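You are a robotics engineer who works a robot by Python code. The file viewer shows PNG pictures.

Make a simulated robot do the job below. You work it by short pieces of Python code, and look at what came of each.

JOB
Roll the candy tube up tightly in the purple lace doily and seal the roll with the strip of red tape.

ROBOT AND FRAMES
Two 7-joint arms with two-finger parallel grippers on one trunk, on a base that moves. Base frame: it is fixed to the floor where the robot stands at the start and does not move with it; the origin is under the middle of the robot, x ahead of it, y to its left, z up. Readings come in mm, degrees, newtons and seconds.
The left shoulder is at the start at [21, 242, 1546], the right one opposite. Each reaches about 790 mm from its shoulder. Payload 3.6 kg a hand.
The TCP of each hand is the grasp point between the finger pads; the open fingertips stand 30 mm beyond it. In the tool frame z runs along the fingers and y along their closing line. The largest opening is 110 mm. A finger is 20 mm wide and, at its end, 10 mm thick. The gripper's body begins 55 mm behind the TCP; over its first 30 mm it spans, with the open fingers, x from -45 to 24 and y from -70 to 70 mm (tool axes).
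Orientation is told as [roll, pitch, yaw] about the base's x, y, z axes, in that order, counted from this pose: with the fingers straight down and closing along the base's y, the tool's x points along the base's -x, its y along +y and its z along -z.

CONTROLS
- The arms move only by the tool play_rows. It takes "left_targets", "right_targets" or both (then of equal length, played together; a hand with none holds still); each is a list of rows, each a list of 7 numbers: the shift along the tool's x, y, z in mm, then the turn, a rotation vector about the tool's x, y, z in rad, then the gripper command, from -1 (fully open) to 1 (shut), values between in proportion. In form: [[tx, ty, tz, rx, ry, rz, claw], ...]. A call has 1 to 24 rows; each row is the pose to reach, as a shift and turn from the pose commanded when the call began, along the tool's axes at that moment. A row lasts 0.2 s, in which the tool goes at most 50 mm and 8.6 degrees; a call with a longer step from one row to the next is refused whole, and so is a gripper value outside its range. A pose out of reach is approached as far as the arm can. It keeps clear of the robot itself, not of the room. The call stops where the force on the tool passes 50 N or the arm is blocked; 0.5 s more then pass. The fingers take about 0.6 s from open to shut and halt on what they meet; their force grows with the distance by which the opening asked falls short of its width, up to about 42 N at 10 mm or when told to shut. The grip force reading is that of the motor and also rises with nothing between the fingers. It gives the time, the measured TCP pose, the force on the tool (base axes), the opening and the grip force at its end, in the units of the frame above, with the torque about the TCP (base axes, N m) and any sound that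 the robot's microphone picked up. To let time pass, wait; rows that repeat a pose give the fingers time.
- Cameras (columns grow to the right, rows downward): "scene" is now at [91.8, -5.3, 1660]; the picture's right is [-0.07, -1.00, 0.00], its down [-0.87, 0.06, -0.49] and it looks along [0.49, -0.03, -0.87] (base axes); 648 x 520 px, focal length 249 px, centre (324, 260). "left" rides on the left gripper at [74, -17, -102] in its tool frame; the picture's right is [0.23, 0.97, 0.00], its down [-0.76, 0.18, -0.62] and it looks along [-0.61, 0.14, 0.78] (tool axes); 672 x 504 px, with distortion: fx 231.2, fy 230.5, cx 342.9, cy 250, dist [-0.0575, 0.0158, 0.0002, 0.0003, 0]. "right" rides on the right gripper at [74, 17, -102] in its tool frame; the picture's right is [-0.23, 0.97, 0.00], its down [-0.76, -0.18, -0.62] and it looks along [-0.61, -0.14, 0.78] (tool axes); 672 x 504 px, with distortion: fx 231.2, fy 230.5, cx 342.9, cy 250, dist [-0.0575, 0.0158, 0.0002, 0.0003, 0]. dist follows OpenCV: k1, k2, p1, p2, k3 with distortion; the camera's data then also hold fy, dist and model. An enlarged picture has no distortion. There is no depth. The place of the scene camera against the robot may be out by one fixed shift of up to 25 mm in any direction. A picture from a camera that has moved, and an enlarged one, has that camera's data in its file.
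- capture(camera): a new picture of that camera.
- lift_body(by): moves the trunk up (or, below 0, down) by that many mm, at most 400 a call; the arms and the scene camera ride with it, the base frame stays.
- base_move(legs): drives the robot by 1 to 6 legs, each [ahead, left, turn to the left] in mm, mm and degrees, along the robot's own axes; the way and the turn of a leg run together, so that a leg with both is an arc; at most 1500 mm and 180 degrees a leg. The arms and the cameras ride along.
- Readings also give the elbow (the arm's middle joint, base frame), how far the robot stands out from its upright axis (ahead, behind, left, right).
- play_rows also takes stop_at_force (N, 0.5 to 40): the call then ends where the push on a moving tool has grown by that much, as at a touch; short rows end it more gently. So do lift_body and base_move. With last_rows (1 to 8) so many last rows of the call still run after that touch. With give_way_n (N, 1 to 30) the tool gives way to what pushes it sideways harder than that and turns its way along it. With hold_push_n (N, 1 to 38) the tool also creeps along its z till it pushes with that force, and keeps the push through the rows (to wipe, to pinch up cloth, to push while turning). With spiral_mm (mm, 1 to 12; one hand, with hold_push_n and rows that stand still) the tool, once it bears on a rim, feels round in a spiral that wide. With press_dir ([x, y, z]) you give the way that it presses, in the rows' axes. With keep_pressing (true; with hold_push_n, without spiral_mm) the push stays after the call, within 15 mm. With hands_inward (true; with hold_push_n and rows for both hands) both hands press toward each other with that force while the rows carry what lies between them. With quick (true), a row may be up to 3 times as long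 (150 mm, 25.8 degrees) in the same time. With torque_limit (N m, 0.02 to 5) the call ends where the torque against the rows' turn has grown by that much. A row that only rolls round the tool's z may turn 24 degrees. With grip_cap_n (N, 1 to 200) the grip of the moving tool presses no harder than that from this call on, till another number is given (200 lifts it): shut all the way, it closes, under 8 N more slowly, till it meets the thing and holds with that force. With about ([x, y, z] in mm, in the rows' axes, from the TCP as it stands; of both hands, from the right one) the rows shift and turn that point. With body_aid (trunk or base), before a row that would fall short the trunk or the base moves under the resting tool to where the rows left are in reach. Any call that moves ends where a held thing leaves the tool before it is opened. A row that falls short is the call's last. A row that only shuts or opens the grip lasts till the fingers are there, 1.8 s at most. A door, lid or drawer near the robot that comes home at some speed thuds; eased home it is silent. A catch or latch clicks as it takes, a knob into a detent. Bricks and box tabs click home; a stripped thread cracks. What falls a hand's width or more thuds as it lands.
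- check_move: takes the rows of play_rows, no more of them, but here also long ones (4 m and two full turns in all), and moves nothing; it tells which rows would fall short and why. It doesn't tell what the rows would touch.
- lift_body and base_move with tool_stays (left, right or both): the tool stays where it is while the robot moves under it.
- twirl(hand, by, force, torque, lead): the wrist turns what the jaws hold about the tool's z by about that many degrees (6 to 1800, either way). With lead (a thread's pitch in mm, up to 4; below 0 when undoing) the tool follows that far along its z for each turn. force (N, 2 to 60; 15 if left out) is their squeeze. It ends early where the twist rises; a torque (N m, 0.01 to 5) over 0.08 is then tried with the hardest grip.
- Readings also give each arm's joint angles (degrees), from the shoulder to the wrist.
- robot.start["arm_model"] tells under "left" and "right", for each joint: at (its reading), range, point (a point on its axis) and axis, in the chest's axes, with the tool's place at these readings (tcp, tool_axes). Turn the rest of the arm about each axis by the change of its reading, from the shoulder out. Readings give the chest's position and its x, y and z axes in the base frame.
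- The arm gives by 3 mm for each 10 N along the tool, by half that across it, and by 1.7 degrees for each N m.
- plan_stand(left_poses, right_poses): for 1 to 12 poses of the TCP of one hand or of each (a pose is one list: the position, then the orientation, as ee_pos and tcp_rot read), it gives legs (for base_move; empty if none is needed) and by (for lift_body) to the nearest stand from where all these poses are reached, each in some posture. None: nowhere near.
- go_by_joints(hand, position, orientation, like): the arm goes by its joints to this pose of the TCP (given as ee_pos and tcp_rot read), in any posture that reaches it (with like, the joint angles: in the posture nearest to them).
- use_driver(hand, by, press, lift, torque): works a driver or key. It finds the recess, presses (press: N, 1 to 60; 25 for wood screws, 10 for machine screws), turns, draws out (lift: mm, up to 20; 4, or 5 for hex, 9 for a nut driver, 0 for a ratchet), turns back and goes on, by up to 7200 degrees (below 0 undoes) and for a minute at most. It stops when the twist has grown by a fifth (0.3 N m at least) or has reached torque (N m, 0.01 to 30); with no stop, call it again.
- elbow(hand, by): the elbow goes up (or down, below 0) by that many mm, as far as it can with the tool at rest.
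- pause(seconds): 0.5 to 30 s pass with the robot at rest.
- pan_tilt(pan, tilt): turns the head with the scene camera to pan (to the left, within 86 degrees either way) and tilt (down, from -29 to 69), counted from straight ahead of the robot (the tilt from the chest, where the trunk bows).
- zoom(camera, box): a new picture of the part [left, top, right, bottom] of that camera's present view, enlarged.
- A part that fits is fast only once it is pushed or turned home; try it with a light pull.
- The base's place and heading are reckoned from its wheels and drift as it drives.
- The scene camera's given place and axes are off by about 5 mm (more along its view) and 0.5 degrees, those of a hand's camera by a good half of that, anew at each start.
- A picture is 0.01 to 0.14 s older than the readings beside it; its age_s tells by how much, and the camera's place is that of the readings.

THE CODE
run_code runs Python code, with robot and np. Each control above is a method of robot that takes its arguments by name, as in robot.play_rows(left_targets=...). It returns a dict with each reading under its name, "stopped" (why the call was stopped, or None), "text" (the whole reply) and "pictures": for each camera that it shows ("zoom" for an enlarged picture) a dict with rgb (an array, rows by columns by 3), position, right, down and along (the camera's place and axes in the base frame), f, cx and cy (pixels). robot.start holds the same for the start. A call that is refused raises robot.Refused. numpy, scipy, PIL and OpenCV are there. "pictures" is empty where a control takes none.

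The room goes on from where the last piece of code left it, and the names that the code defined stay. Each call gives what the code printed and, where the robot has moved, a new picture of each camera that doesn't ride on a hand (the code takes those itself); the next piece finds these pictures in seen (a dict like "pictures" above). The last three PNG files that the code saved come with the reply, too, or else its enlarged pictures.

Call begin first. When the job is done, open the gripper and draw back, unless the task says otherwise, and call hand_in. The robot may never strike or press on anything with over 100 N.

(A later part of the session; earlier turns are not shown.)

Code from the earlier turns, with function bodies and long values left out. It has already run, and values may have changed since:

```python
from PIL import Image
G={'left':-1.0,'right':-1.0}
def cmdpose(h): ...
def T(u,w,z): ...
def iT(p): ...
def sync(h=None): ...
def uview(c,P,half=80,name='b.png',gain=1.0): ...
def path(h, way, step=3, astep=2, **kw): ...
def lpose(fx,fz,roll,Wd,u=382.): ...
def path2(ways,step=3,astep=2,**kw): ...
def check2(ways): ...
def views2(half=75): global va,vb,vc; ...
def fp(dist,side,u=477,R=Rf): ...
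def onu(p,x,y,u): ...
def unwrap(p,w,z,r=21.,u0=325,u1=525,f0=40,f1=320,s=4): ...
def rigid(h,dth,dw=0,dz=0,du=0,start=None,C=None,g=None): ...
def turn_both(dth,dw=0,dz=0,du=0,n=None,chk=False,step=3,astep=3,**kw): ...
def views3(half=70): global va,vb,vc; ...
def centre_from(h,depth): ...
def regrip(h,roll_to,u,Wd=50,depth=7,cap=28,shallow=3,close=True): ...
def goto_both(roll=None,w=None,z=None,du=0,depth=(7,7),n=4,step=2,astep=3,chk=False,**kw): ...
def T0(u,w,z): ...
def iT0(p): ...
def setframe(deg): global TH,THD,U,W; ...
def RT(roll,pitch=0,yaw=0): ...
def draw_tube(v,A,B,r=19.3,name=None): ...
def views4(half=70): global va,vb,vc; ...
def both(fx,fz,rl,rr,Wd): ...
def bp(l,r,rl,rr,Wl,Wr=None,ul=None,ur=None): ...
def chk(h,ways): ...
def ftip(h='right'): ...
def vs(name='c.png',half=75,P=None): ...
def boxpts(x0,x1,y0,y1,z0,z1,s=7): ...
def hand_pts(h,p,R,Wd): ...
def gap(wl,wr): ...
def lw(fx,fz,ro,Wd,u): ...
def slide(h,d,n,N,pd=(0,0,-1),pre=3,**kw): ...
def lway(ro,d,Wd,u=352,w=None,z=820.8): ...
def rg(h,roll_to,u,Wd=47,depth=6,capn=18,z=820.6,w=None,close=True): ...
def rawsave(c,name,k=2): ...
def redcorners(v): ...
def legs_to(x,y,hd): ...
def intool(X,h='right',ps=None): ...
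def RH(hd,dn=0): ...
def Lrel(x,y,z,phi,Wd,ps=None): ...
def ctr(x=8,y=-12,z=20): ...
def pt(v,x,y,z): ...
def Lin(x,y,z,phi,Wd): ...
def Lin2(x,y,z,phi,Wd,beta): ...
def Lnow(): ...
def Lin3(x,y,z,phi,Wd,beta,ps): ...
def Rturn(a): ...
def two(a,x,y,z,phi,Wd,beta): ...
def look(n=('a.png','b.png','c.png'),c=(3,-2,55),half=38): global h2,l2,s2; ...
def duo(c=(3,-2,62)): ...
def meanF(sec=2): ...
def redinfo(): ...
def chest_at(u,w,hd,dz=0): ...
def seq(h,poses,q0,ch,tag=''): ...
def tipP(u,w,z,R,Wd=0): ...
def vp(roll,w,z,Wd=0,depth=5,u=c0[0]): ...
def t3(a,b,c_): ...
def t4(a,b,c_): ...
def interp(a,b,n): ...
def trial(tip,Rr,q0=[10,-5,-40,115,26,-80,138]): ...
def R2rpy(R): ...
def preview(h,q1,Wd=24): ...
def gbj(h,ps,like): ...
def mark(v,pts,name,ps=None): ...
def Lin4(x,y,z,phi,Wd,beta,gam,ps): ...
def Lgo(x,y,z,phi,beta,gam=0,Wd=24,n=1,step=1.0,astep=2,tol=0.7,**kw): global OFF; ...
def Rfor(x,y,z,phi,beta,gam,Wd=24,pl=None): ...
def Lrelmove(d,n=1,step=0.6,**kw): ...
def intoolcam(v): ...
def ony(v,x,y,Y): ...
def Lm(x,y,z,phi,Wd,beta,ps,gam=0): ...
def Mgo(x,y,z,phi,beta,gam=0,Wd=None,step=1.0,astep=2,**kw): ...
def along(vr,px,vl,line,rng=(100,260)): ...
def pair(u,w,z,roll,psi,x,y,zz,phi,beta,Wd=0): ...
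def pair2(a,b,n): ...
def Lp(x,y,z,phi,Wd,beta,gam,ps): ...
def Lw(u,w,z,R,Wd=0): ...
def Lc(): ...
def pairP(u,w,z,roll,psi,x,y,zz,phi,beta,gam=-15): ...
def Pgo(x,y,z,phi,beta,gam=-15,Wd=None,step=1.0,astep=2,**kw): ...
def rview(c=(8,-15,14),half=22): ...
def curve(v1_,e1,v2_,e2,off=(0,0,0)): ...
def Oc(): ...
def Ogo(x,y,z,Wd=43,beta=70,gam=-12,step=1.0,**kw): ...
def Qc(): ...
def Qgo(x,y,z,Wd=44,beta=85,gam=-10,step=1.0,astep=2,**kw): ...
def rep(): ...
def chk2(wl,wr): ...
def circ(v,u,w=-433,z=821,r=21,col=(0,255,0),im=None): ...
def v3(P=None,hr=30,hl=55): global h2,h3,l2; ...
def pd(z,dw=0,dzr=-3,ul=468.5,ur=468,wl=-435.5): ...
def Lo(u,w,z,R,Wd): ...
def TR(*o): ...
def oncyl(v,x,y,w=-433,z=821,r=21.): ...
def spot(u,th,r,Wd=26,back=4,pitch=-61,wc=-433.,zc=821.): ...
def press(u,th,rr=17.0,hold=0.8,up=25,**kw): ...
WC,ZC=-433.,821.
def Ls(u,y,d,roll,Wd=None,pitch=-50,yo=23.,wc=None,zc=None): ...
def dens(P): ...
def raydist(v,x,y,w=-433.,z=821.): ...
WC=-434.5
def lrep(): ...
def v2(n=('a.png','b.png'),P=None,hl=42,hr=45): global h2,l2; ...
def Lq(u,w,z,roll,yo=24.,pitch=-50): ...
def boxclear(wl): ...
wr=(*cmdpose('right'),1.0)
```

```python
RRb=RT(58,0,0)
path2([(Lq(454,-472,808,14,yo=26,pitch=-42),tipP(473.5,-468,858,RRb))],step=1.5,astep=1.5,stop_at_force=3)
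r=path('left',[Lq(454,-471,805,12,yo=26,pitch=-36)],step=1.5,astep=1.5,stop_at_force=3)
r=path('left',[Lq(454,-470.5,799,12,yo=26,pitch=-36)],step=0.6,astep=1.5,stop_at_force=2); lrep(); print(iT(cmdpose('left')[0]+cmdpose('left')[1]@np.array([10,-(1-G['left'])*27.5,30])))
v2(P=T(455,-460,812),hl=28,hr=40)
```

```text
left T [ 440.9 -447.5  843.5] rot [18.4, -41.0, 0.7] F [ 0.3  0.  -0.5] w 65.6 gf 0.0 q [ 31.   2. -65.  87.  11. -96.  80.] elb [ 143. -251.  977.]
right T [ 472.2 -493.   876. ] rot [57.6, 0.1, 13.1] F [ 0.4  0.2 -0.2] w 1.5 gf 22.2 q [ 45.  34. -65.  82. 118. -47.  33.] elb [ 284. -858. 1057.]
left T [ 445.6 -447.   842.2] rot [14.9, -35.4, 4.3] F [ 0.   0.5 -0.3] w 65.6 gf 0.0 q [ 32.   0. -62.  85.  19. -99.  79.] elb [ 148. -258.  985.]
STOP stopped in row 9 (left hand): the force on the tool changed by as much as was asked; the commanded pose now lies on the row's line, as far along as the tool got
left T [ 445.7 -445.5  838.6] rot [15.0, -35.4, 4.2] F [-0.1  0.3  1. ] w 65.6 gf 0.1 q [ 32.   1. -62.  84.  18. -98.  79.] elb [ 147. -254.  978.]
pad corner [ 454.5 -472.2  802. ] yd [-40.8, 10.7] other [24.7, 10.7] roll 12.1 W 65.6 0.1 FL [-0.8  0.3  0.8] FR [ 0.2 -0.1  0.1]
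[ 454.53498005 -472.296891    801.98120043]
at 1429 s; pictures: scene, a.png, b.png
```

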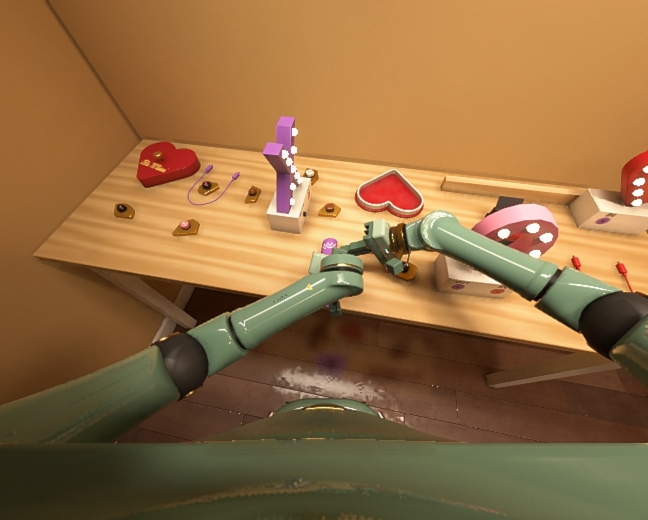

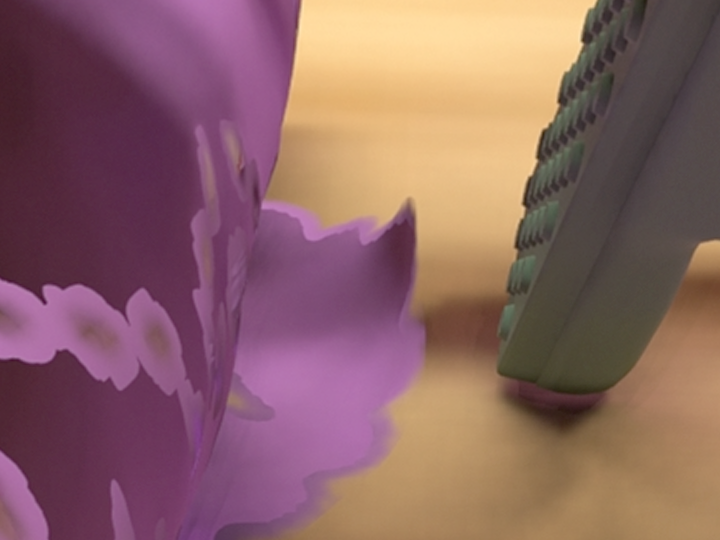

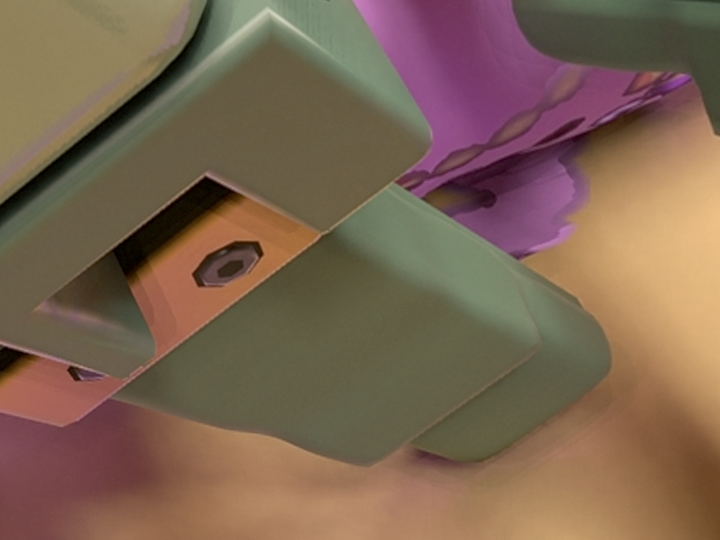

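```python
r=path('left',[Lq(454,-464.5,802.0,12,yo=25,pitch=-36)],step=0.6,astep=1.5); lrep()
v2(('a.png',None),P=T(455,-460,812),hl=28)
r=path('left',[Lq(453,-462.5,803.5,15,yo=25,pitch=-36)],step=0.6,astep=1.0); lrep()
v2(('b.png','c.png'),P=T(455,-460,812),hl=28,hr=40)
```

```text
left T [ 445.8 -441.7  837.6] rot [14.3, -35.1, 4.4] F [-0.2 -0.3  0.2] w 58.5 gf 0.3 q [ 32.   1. -61.  85.  19. -98.  78.] elb [ 147. -254.  984.]
pad corner [ 455.2 -464.3  802.2] yd [-33.0, 12.4] other [25.5, 12.4] roll 11.7 W 58.5 0.0 FL [ 0.4 -0.3  0.2] FR [-0.1  0.4 -0.3]
left T [ 445.  -440.4  841.2] rot [18.3, -34.3, 2.5] F [-0.  -0.6 -0.6] w 56.9 gf 0.3 q [  31.    0.  -61.   84.   18. -102.   78.] elb [ 148. -262.  981.]
pad corner [ 454.3 -460.   804.5] yd [-28.9, 9.4] other [28.0, 9.4] roll 15.0 W 56.9 0.0 FL [ 0.5 -0.1  0.2] FR [ 0.  -0.3  0.1]
at 1434 s; pictures: scene, a.png, b.png, c.png
```

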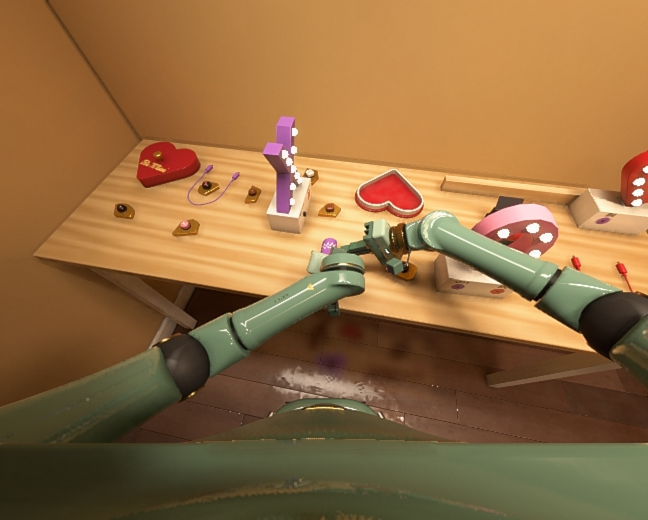

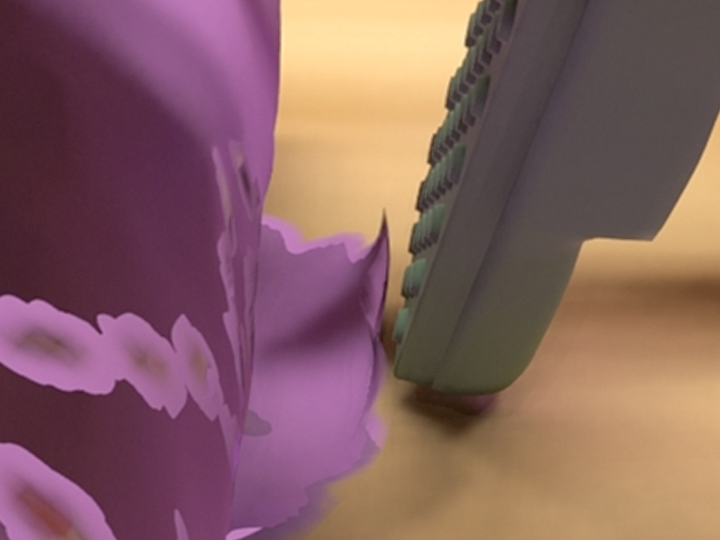

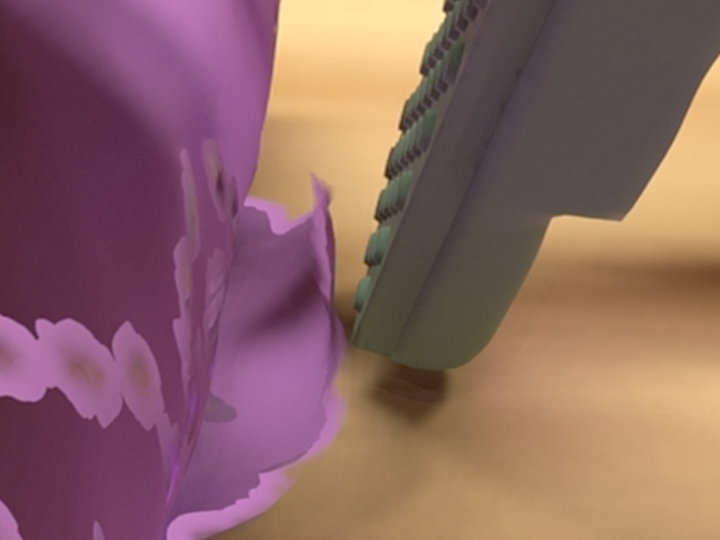

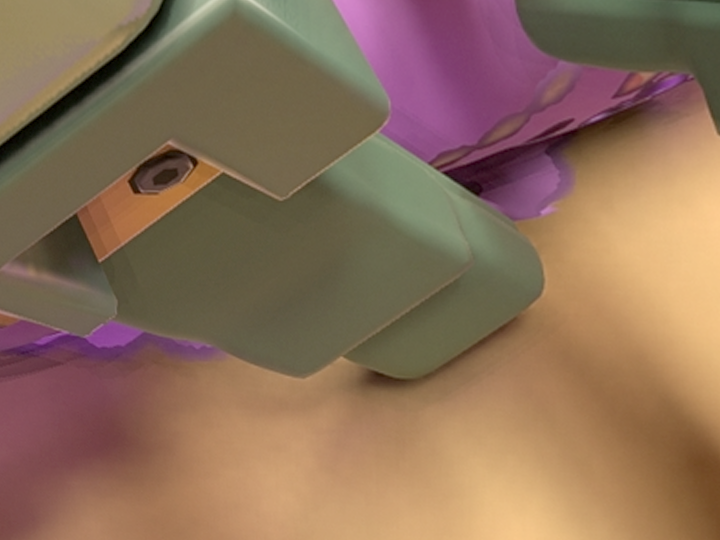

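```python
r=path('left',[Lq(449,-461.5,803.0,16,yo=24,pitch=-37),Lq(452,-460.5,803.2,17,yo=24,pitch=-37),Lq(448,-459.3,803.4,18,yo=24,pitch=-38)],step=1.0,astep=1.0); lrep()
v2(('a.png','b.png'),P=T(455,-456,814),hl=28,hr=45)
```

```text
left T [ 436.7 -442.1  839.1] rot [22.2, -36.0, -0.3] F [-0.5  0.2  0.8] w 53.3 gf 0.1 q [  30.    0.  -63.   85.   14. -102.   79.] elb [ 140. -263.  981.]
pad corner [ 447.4 -458.2  802.7] yd [-28.2, 10.1] other [25.1, 10.1] roll 17.9 W 53.3 0.1 FL [-0.2  0.2  0.4] FR [-0.1  0.4  0.3]
at 1438 s; pictures: scene, a.png, b.png
```

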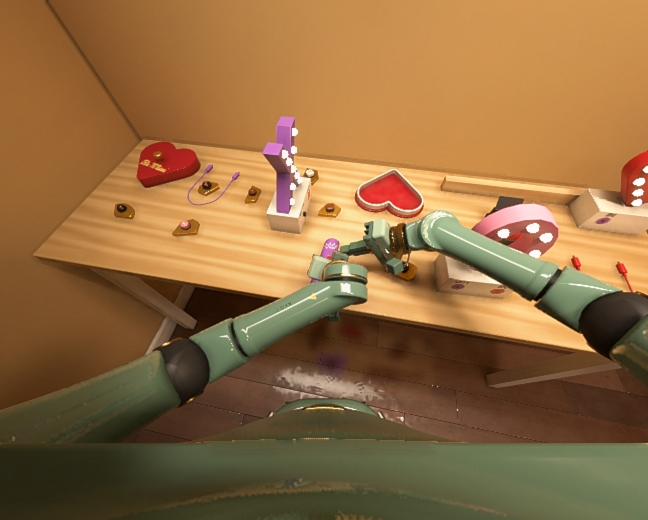

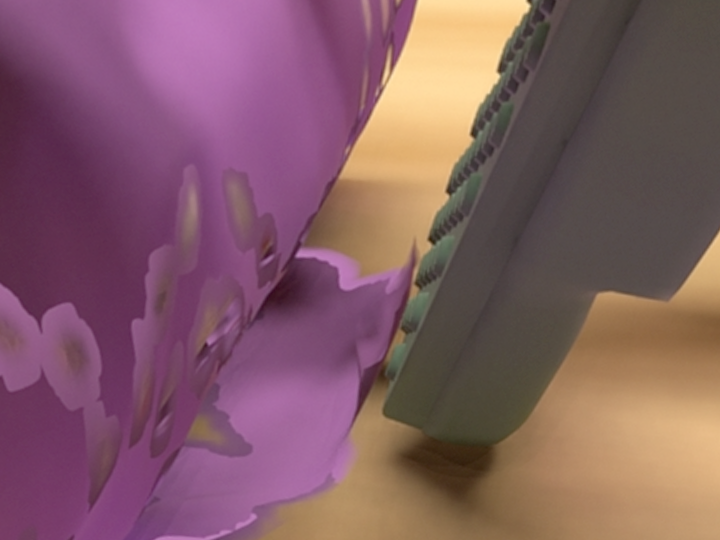

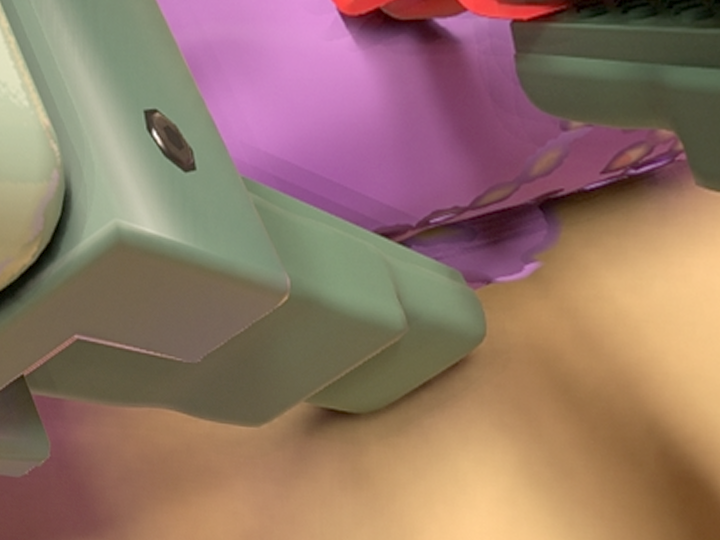

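```python
l3=uview('left',T(440,-436,821),90,None,1.4)
im=l3['rgb'].copy()
for u,c in ((465,(0,255,0)),(400,(255,255,0)),(360,(0,255,255))): im=circ(l3,u,w=WC,im=im,col=c)
Image.fromarray(im).save('a.png')
s2=uview('scene',T(450,-436,821),110,None,1.3); im=s2['rgb'].copy()
for u,c in ((515,(0,255,0)),(465,(0,255,0)),(400,(255,255,0)),(360,(0,255,255))): im=circ(s2,u,w=WC,im=im,col=c)
Image.fromarray(im).save('b.png')
h3=uview('right',T(470,-445,835),70,None,1.4); im=h3['rgb'].copy()
for u,c in ((515,(0,255,0)),(465,(0,255,0))): im=circ(h3,u,w=WC,im=im,col=c)
Image.fromarray(im).save('c.png')
```

```text
at 1438 s; pictures: a.png, b.png, c.png
```

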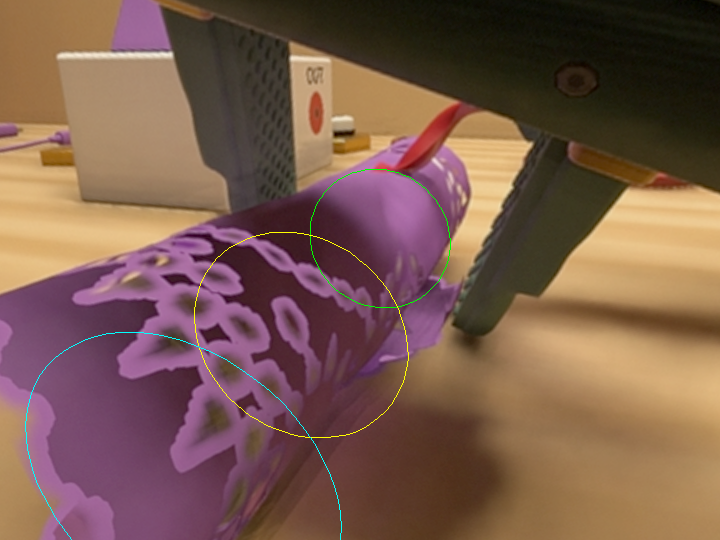

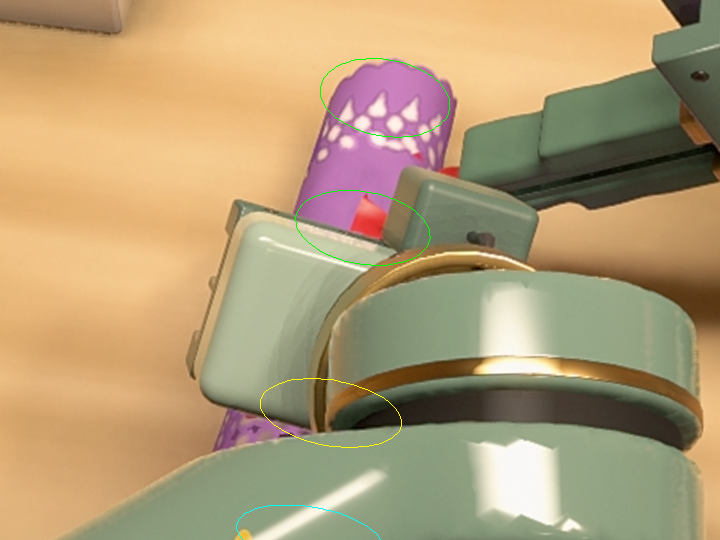

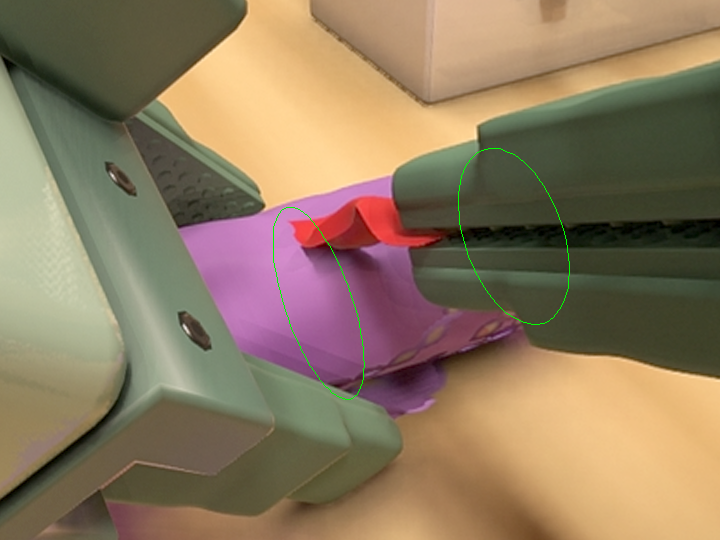

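```python
r=path('left',[Lq(449,-457.0,805.5,21,yo=23.5,pitch=-41),Lq(449,-454.5,806.5,24,yo=23,pitch=-44)],step=0.8,astep=1.0); lrep()
v2(('a.png','b.png'),P=T(455,-452,816),hl=32,hr=45)
l3=uview('left',T(440,-436,821),90,None,1.4)
im=l3['rgb'].copy()
for u,c in ((465,(0,255,0)),(400,(255,255,0)),(360,(0,255,255))): im=circ(l3,u,w=WC,im=im,col=c)
Image.fromarray(im).save('c.png')
```

```text
left T [ 436.  -442.5  842.6] rot [31.3, -39.6, -8.4] F [-0.   0.7  0. ] w 47.3 gf 0.3 q [  30.    1.  -68.   84.    7. -102.   80.] elb [ 137. -259.  978.]
pad corner [ 449.6 -452.7  806.9] yd [-22.3, 5.6] other [25.0, 5.6] roll 23.6 W 47.3 0.1 FL [ 0.5 -0.2  0.1] FR [-0.1  0.1 -0.5]
at 1441 s; pictures: scene, a.png, b.png, c.png
```

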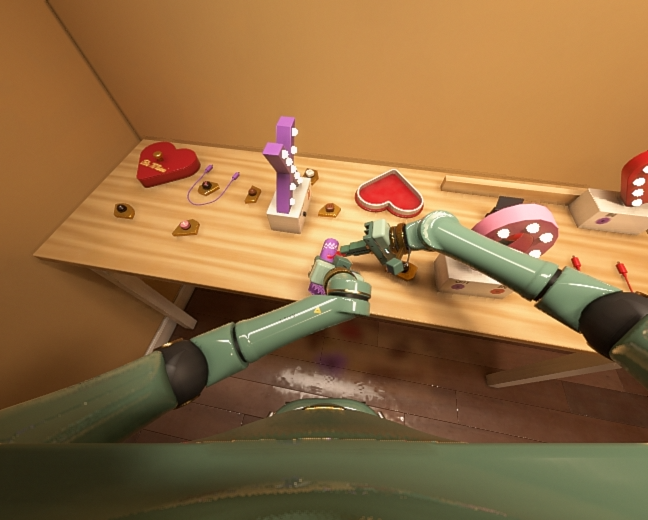

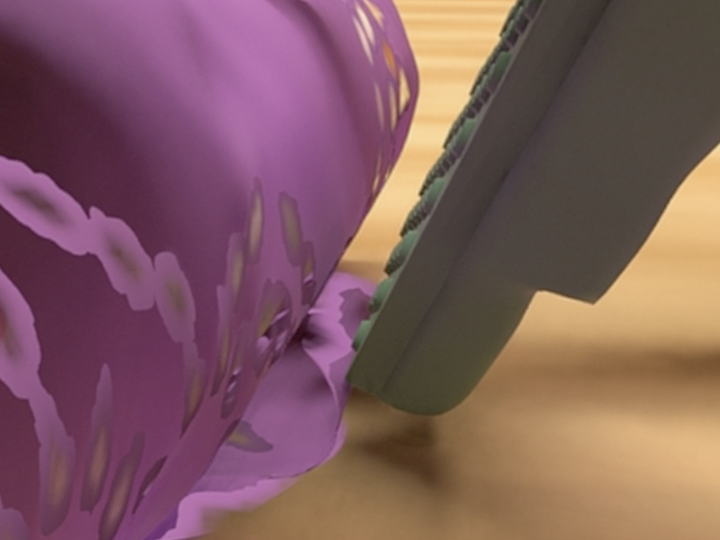

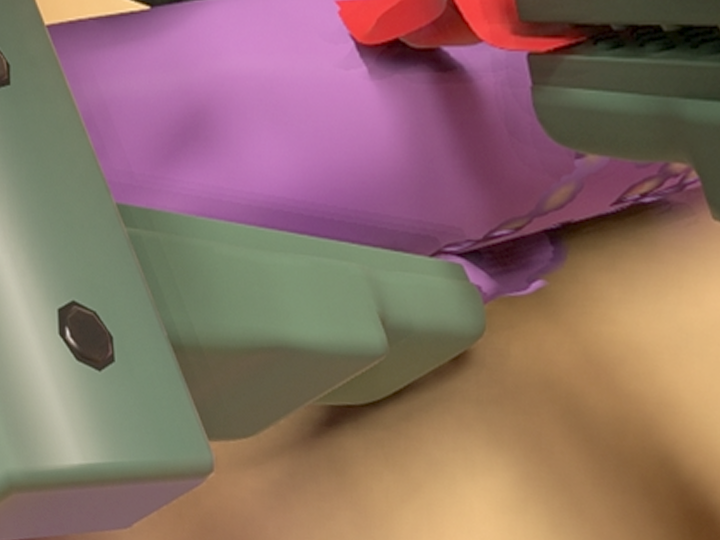

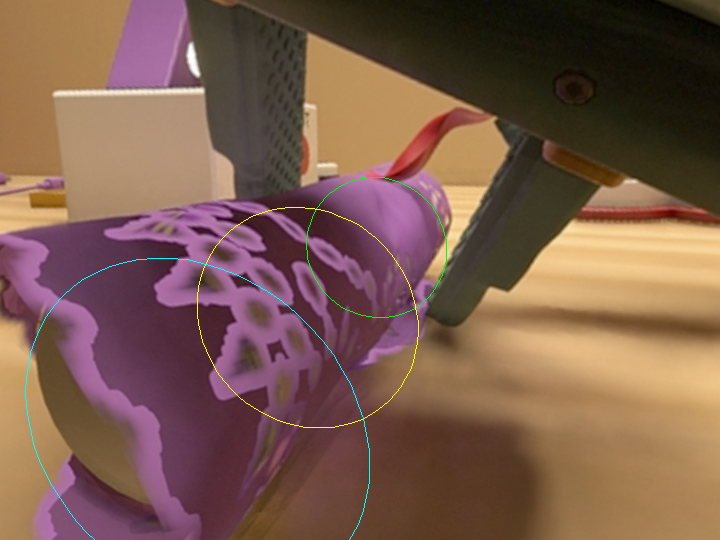

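```python
l2=uview('left',T(455,-451,809),16,'a.png',1.6)
h2=uview('right',T(463,-455,812),22,'b.png',1.7)
print(iT(l2['position']).round(),iT(h2['position']).round())
```

```text
[ 312. -466.  854.] [ 400. -571.  945.]
at 1441 s; pictures: a.png, b.png
```

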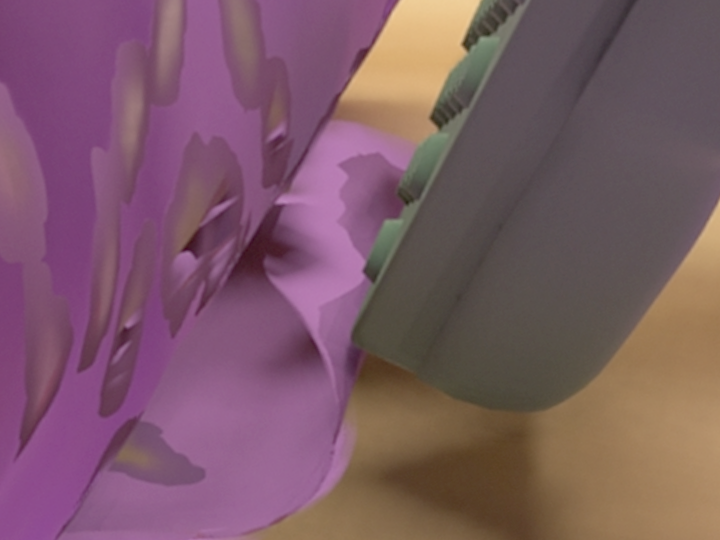

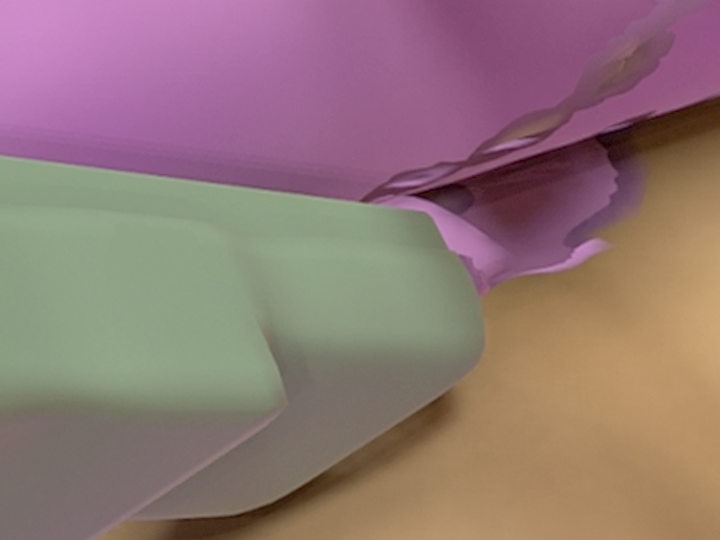

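```python
r=path('left',[Lq(449,-456.0,809.0,22,yo=23,pitch=-44),Lq(449,-456.5,812.0,20,yo=23,pitch=-44)],step=0.7,astep=1.0); lrep()
l2=uview('left',T(455,-452,814),20,'a.png',1.6)
h2=uview('right',T(463,-455,816),26,'b.png',1.7)
```

```text
left T [ 435.8 -443.4  844.8] rot [26.7, -40.7, -5.1] F [ 0.2 -0.1  0.6] w 47.3 gf 0.3 q [  31.    2.  -68.   87.    9. -101.   81.] elb [ 138. -251.  980.]
pad corner [ 449.5 -455.9  809.9] yd [-23.9, 3.1] other [23.4, 3.1] roll 19.9 W 47.3 0.1 FL [-0.1  0.5  0.2] FR [-0.1 -0.1  0.2]
at 1444 s; pictures: scene, a.png, b.png
```

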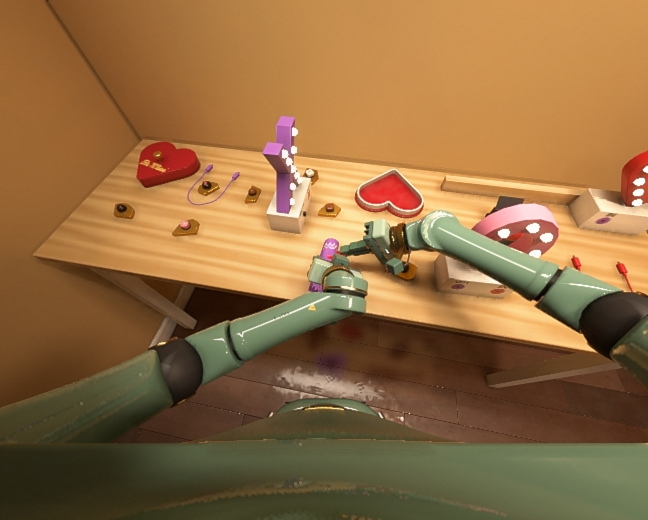

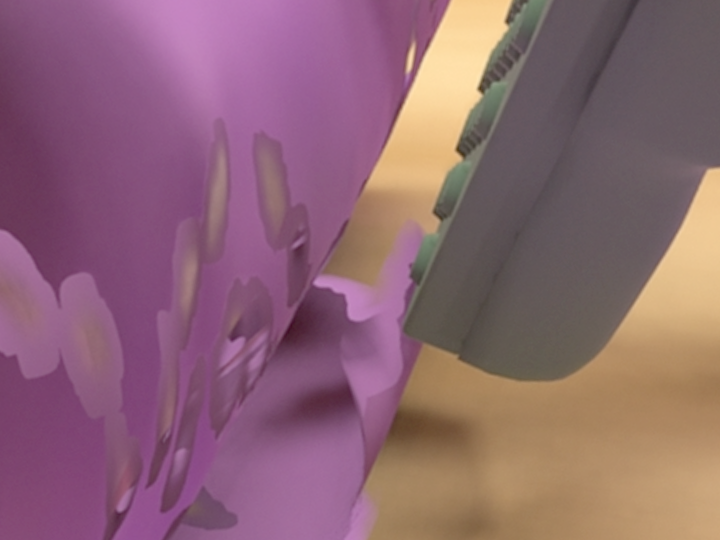

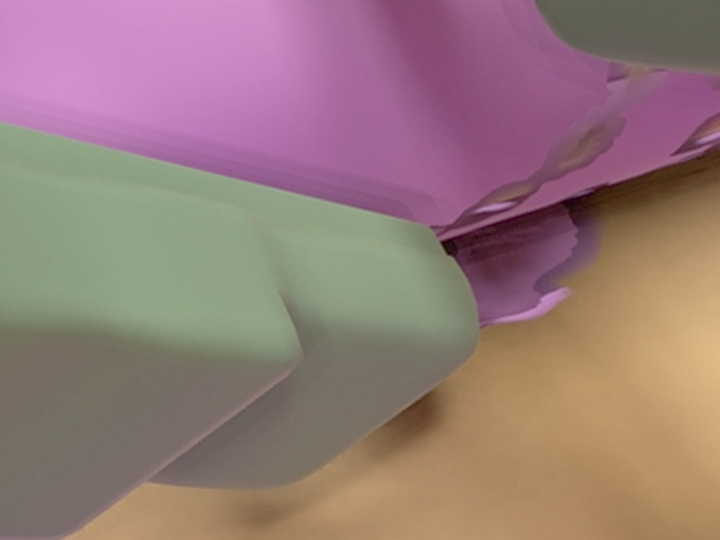

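```python
r=path('left',[Lq(449,-463,809,20,yo=24,pitch=-42),Lq(449,-471,806,18,yo=25,pitch=-40)],step=1.0,astep=1.0); lrep()
l2=uview('left',T(455,-455,812),26,'a.png',1.6)
h2=uview('right',T(463,-455,816),40,'b.png',1.6)
l3=uview('left',T(440,-436,821),90,None,1.4)
im=l3['rgb'].copy()
for u,c in ((465,(0,255,0)),(400,(255,255,0)),(360,(0,255,255))): im=circ(l3,u,w=WC,im=im,col=c)
Image.fromarray(im).save('c.png')
```

```text
left T [ 437.7 -448.8  844.7] rot [22.9, -37.6, -1.5] F [ 0.5  0.1 -0.3] w 64.3 gf 0.0 q [  31.   -0.  -65.   85.   13. -102.   80.] elb [ 139. -264.  979.]
pad corner [ 449.  -470.1  806.6] yd [-38.3, 2.7] other [26.0, 2.7] roll 18.0 W 64.3 0.0 FL [ 0.2 -0.1 -0.3] FR [ 0.2 -0.2 -0.1]
at 1446 s; pictures: scene, a.png, b.png, c.png
```

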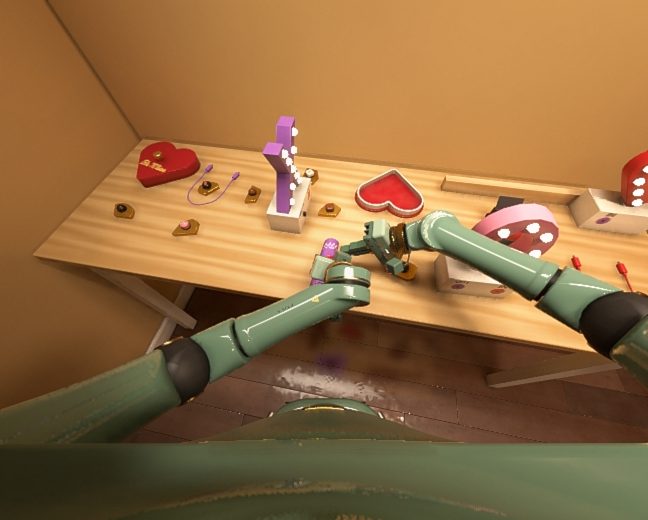

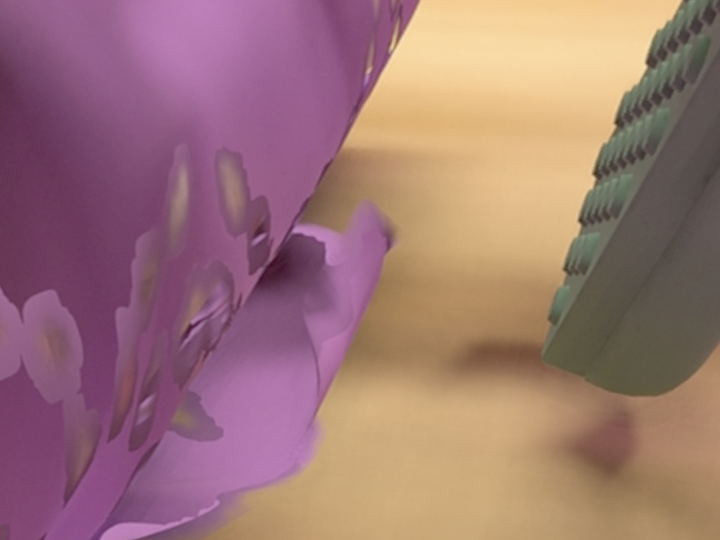

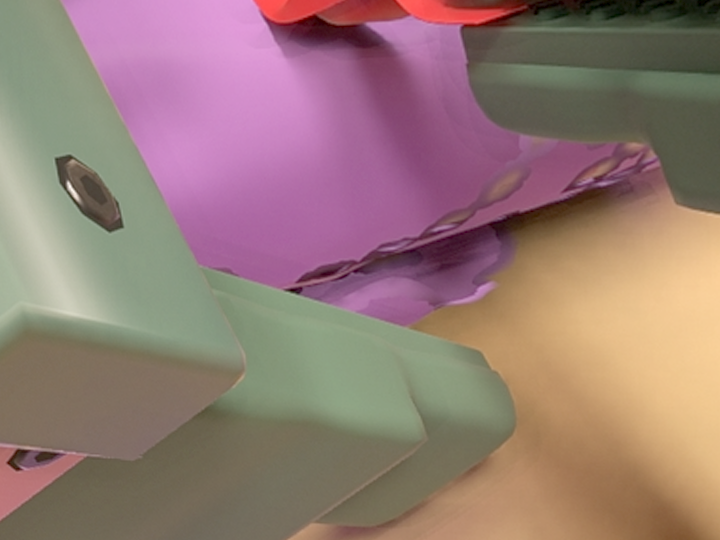

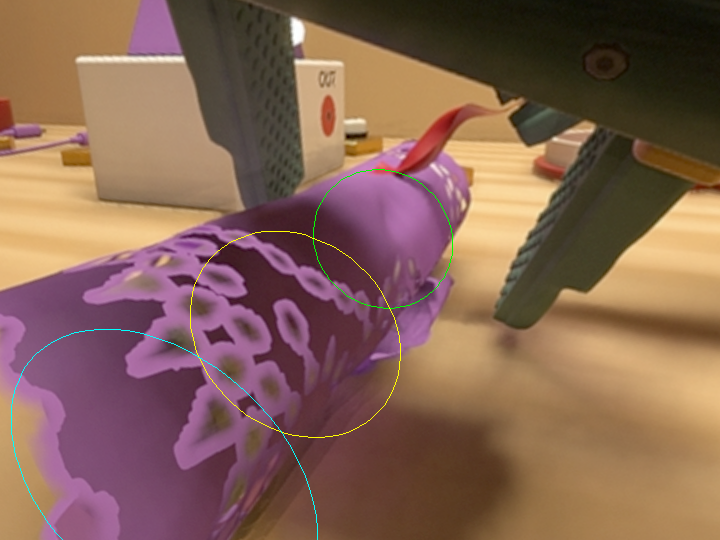

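```python
WC=-433.5
r=path('left',[Lq(446.5,-465,804,12,yo=25,pitch=-38)],step=1.5,astep=1.5,stop_at_force=3)
r=path('left',[Lq(446.5,-463,799,11,yo=25,pitch=-38)],step=0.6,astep=1.5,stop_at_force=2); lrep()
v2(('a.png',None),P=T(452,-452,810),hl=24)
z0=iT(cmdpose('left')[0]+cmdpose('left')[1]@np.array([10,-(1-G['left'])*27.5,30]))[2]; print(z0)
r=path('left',[Lq(446.5,-455.5,801.6,11,yo=24,pitch=-38)],step=0.6,astep=1.5); lrep()
v2(('b.png','c.png'),P=T(452,-452,810),hl=24,hr=40)
```

```text
left T [ 437.2 -440.3  839.2] rot [15.1, -37.1, 3.6] F [0.4 0.5 0.3] w 59.8 gf 0.1 q [ 30.   3. -62.  88.  16. -98.  79.] elb [ 137. -249.  976.]
STOP stopped in row 9 (left hand): the force on the tool changed by as much as was asked; the commanded pose now lies on the row's line, as far along as the tool got
left T [ 436.6 -439.9  836.7] rot [13.7, -37.2, 4.6] F [-0.7  0.5  0.7] w 62.7 gf 0.0 q [ 30.   3. -62.  88.  16. -97.  79.] elb [ 133. -246.  977.]
pad corner [ 446.9 -463.4  800.9] yd [-33.1, 14.1] other [25.6, 14.1] roll 10.8 W 58.7 0.1 FL [-0.4  0.2  0. ] FR [-0.2 -0.1 -0.1]
800.9819037786116
left T [ 434.4 -436.8  837.1] rot [14.0, -37.0, 4.4] F [ 0.4 -1.3  1.2] w 47.5 gf 0.6 q [ 29.   4. -62.  89.  16. -97.  79.] elb [ 135. -244.  978.]
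pad corner [ 445.8 -454.   802. ] yd [-23.7, 14.7] other [25.5, 14.7] roll 11.0 W 49.2 0.1 FL [ 0.3 -0.1 -0.2] FR [-0.1  0.4 -0.4]
at 1454 s; pictures: scene, a.png, b.png, c.png
```

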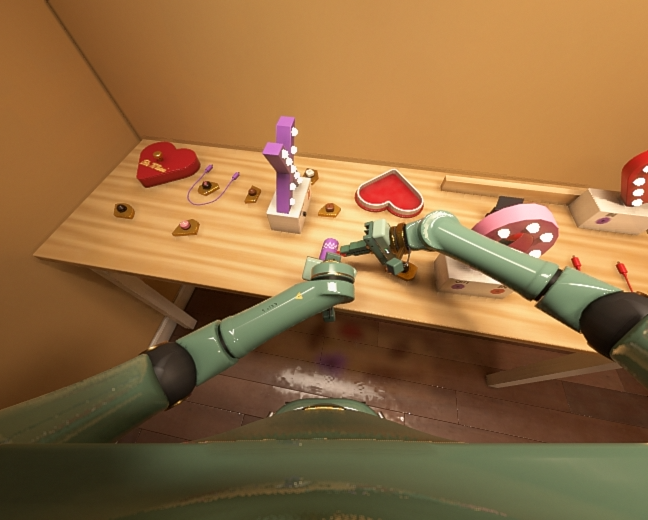

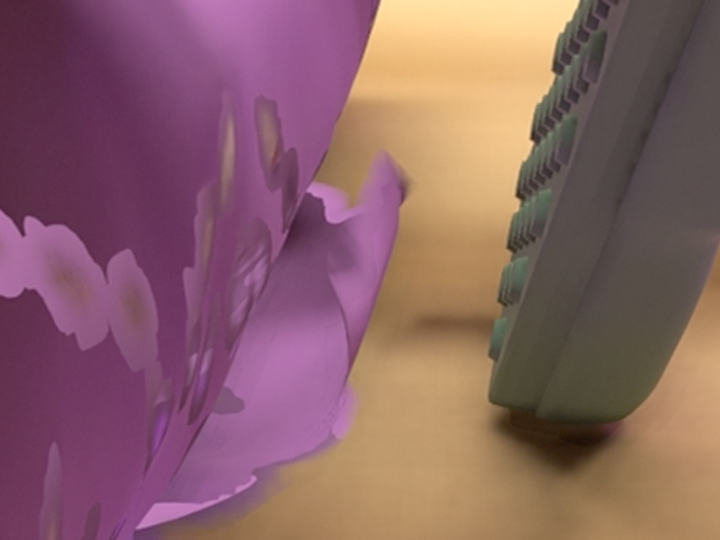

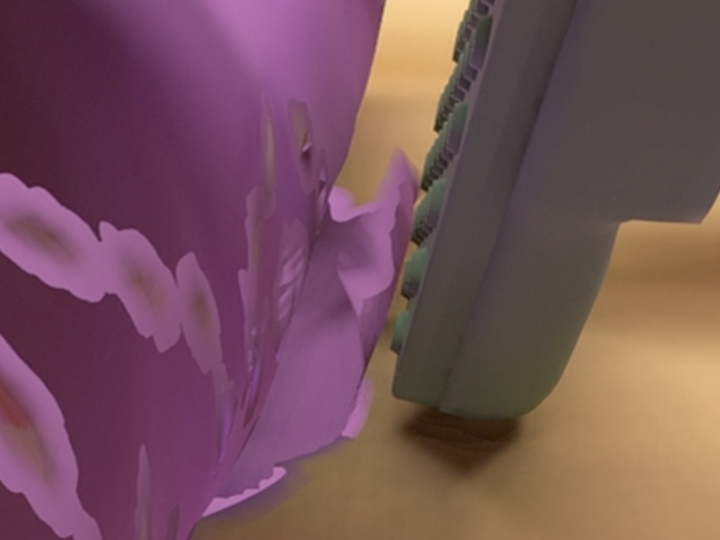

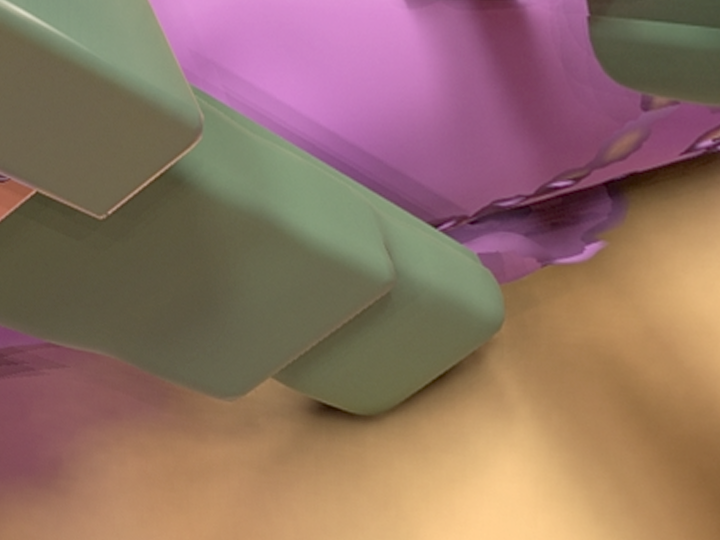

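```python
r=path('left',[Lq(447,-453.0,801.7,14,yo=23.5,pitch=-39),Lq(447.5,-451.0,802.3,19,yo=23.5,pitch=-41)],step=0.6,astep=0.8); lrep()
v2(('a.png','b.png'),P=T(452,-450,812),hl=24,hr=40)
```

```text
left T [ 434.5 -438.8  837. ] rot [24.5, -38.2, -2.5] F [-0.1  0.7  1.9] w 46.7 gf 0.1 q [  29.    1.  -65.   86.   10. -101.   80.] elb [ 133. -256.  975.]
pad corner [ 446.6 -451.3  801.8] yd [-23.1, 12.4] other [23.4, 12.4] roll 19.0 W 46.5 0.0 FL [-0.4  0.9  2.2] FR [-0.4  0.3 -0.1]
at 1456 s; pictures: scene, a.png, b.png
```

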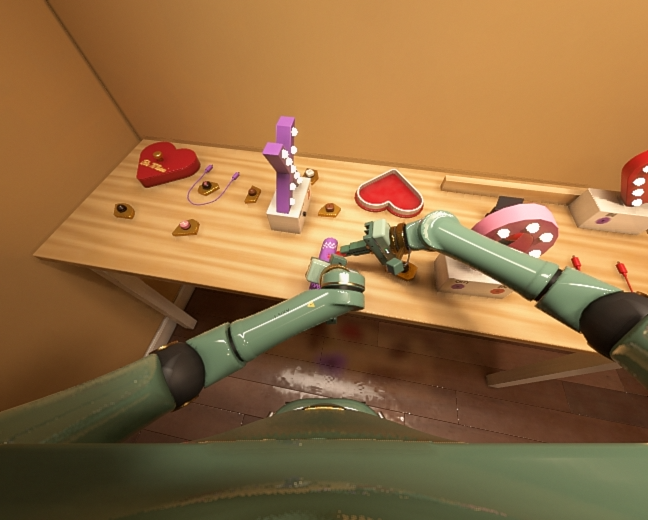

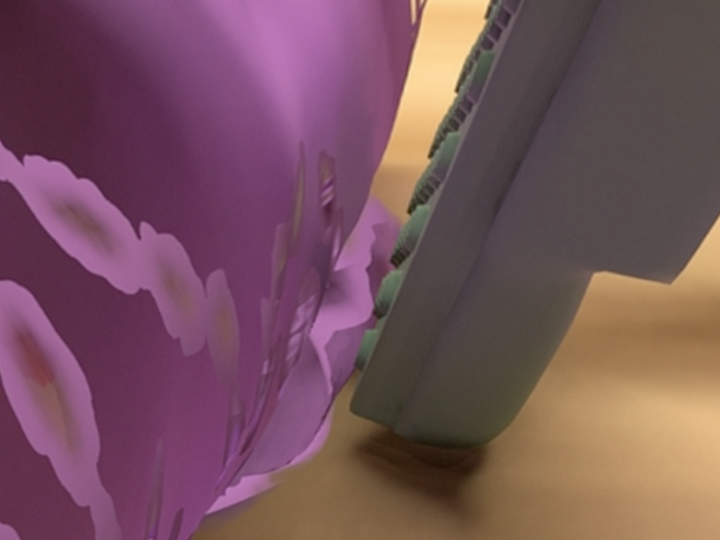

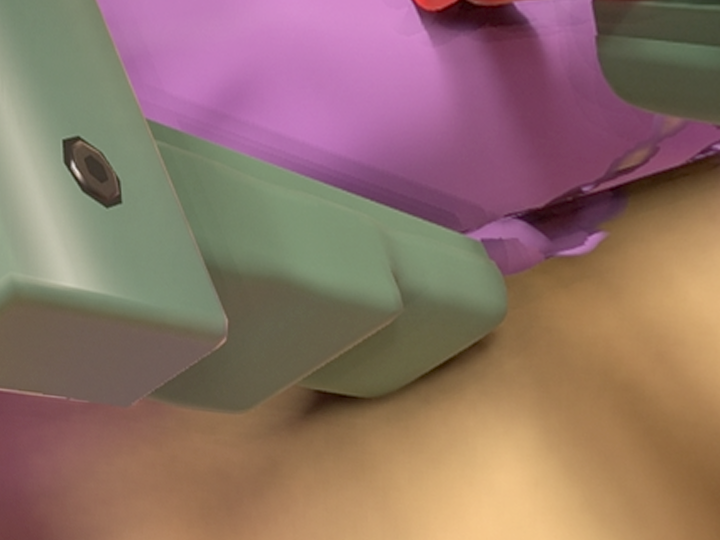

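```python
l3=uview('left',T(462,-440,830),36,None,1.5); im=circ(l3,465,w=WC); im=circ(l3,447,w=WC,im=im,col=(255,255,0)); Image.fromarray(im).save('a.png')
h3=uview('right',T(462,-443,832),36,None,1.5); im=circ(h3,465,w=WC); Image.fromarray(im).save('b.png')
s3=uview('scene',T(470,-440,832),60,None,1.3); im=circ(s3,465,w=WC); im=circ(s3,515,w=WC,im=im); Image.fromarray(im).save('c.png')
```

```text
at 1456 s; pictures: a.png, b.png, c.png
```

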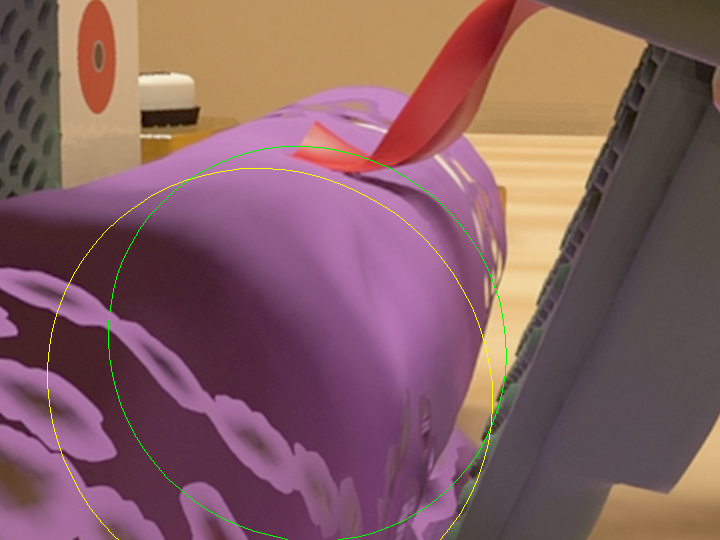

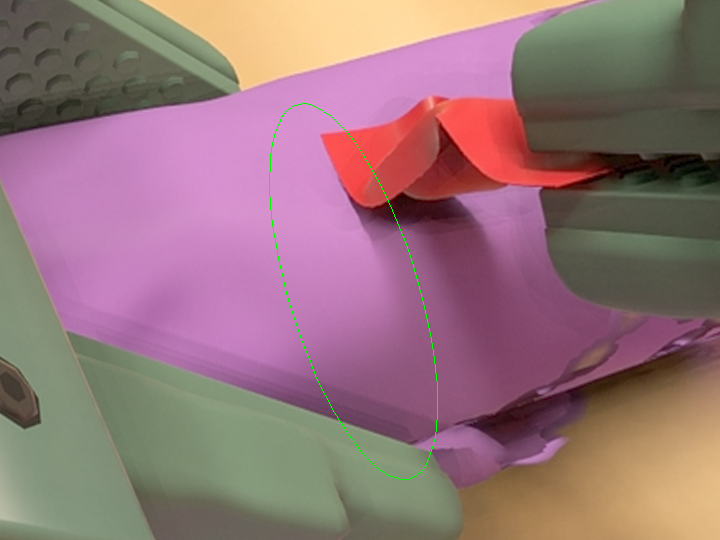

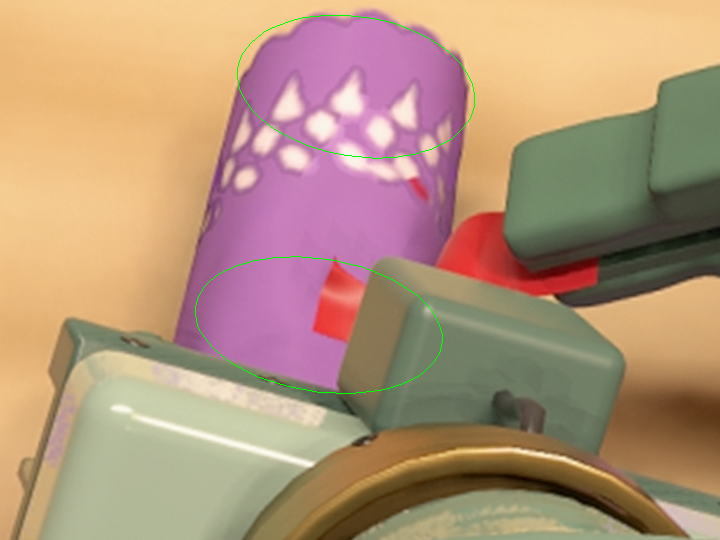

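```python
print(TR((l3,288,155),(h3,320,134)))
WC=-431.
wa=[Lq(448,-449.5,803.3,25,yo=22.5,pitch=-45),Lq(449,-447.8,804.8,31,yo=22,pitch=-49)]
wr=(*cmdpose('right'),1.0); print([gap(a,wr) for a in wa],[boxclear(a) for a in wa])
r=path('left',wa,step=0.7,astep=0.9,stop_at_force=6); lrep()
v2(('a.png','b.png'),P=T(452,-447,812),hl=24,hr=40)
```

```text
([462.7, -432.5, 841.5], [0.2, 0.2], 'r', 20.5, 'th', 181)
[16.5, 20.5] [(42.0, 829.1), (40.0, 819.0)]
left T [ 433.5 -440.6  840.5] rot [42.7, -40.0, -17.7] F [-1.2 -0.8  0.5] w 45.0 gf 0.3 q [  30.    0.  -72.   82.   -0. -103.   80.] elb [ 135. -263.  976.]
pad corner [ 449.5 -445.7  805.6] yd [-20.5, 5.5] other [24.5, 5.5] roll 31.3 W 45.0 0.1 FL [ 0.2 -0.1  0.4] FR [-0.2  0.2  0. ]
at 1461 s; pictures: scene, a.png, b.png
```

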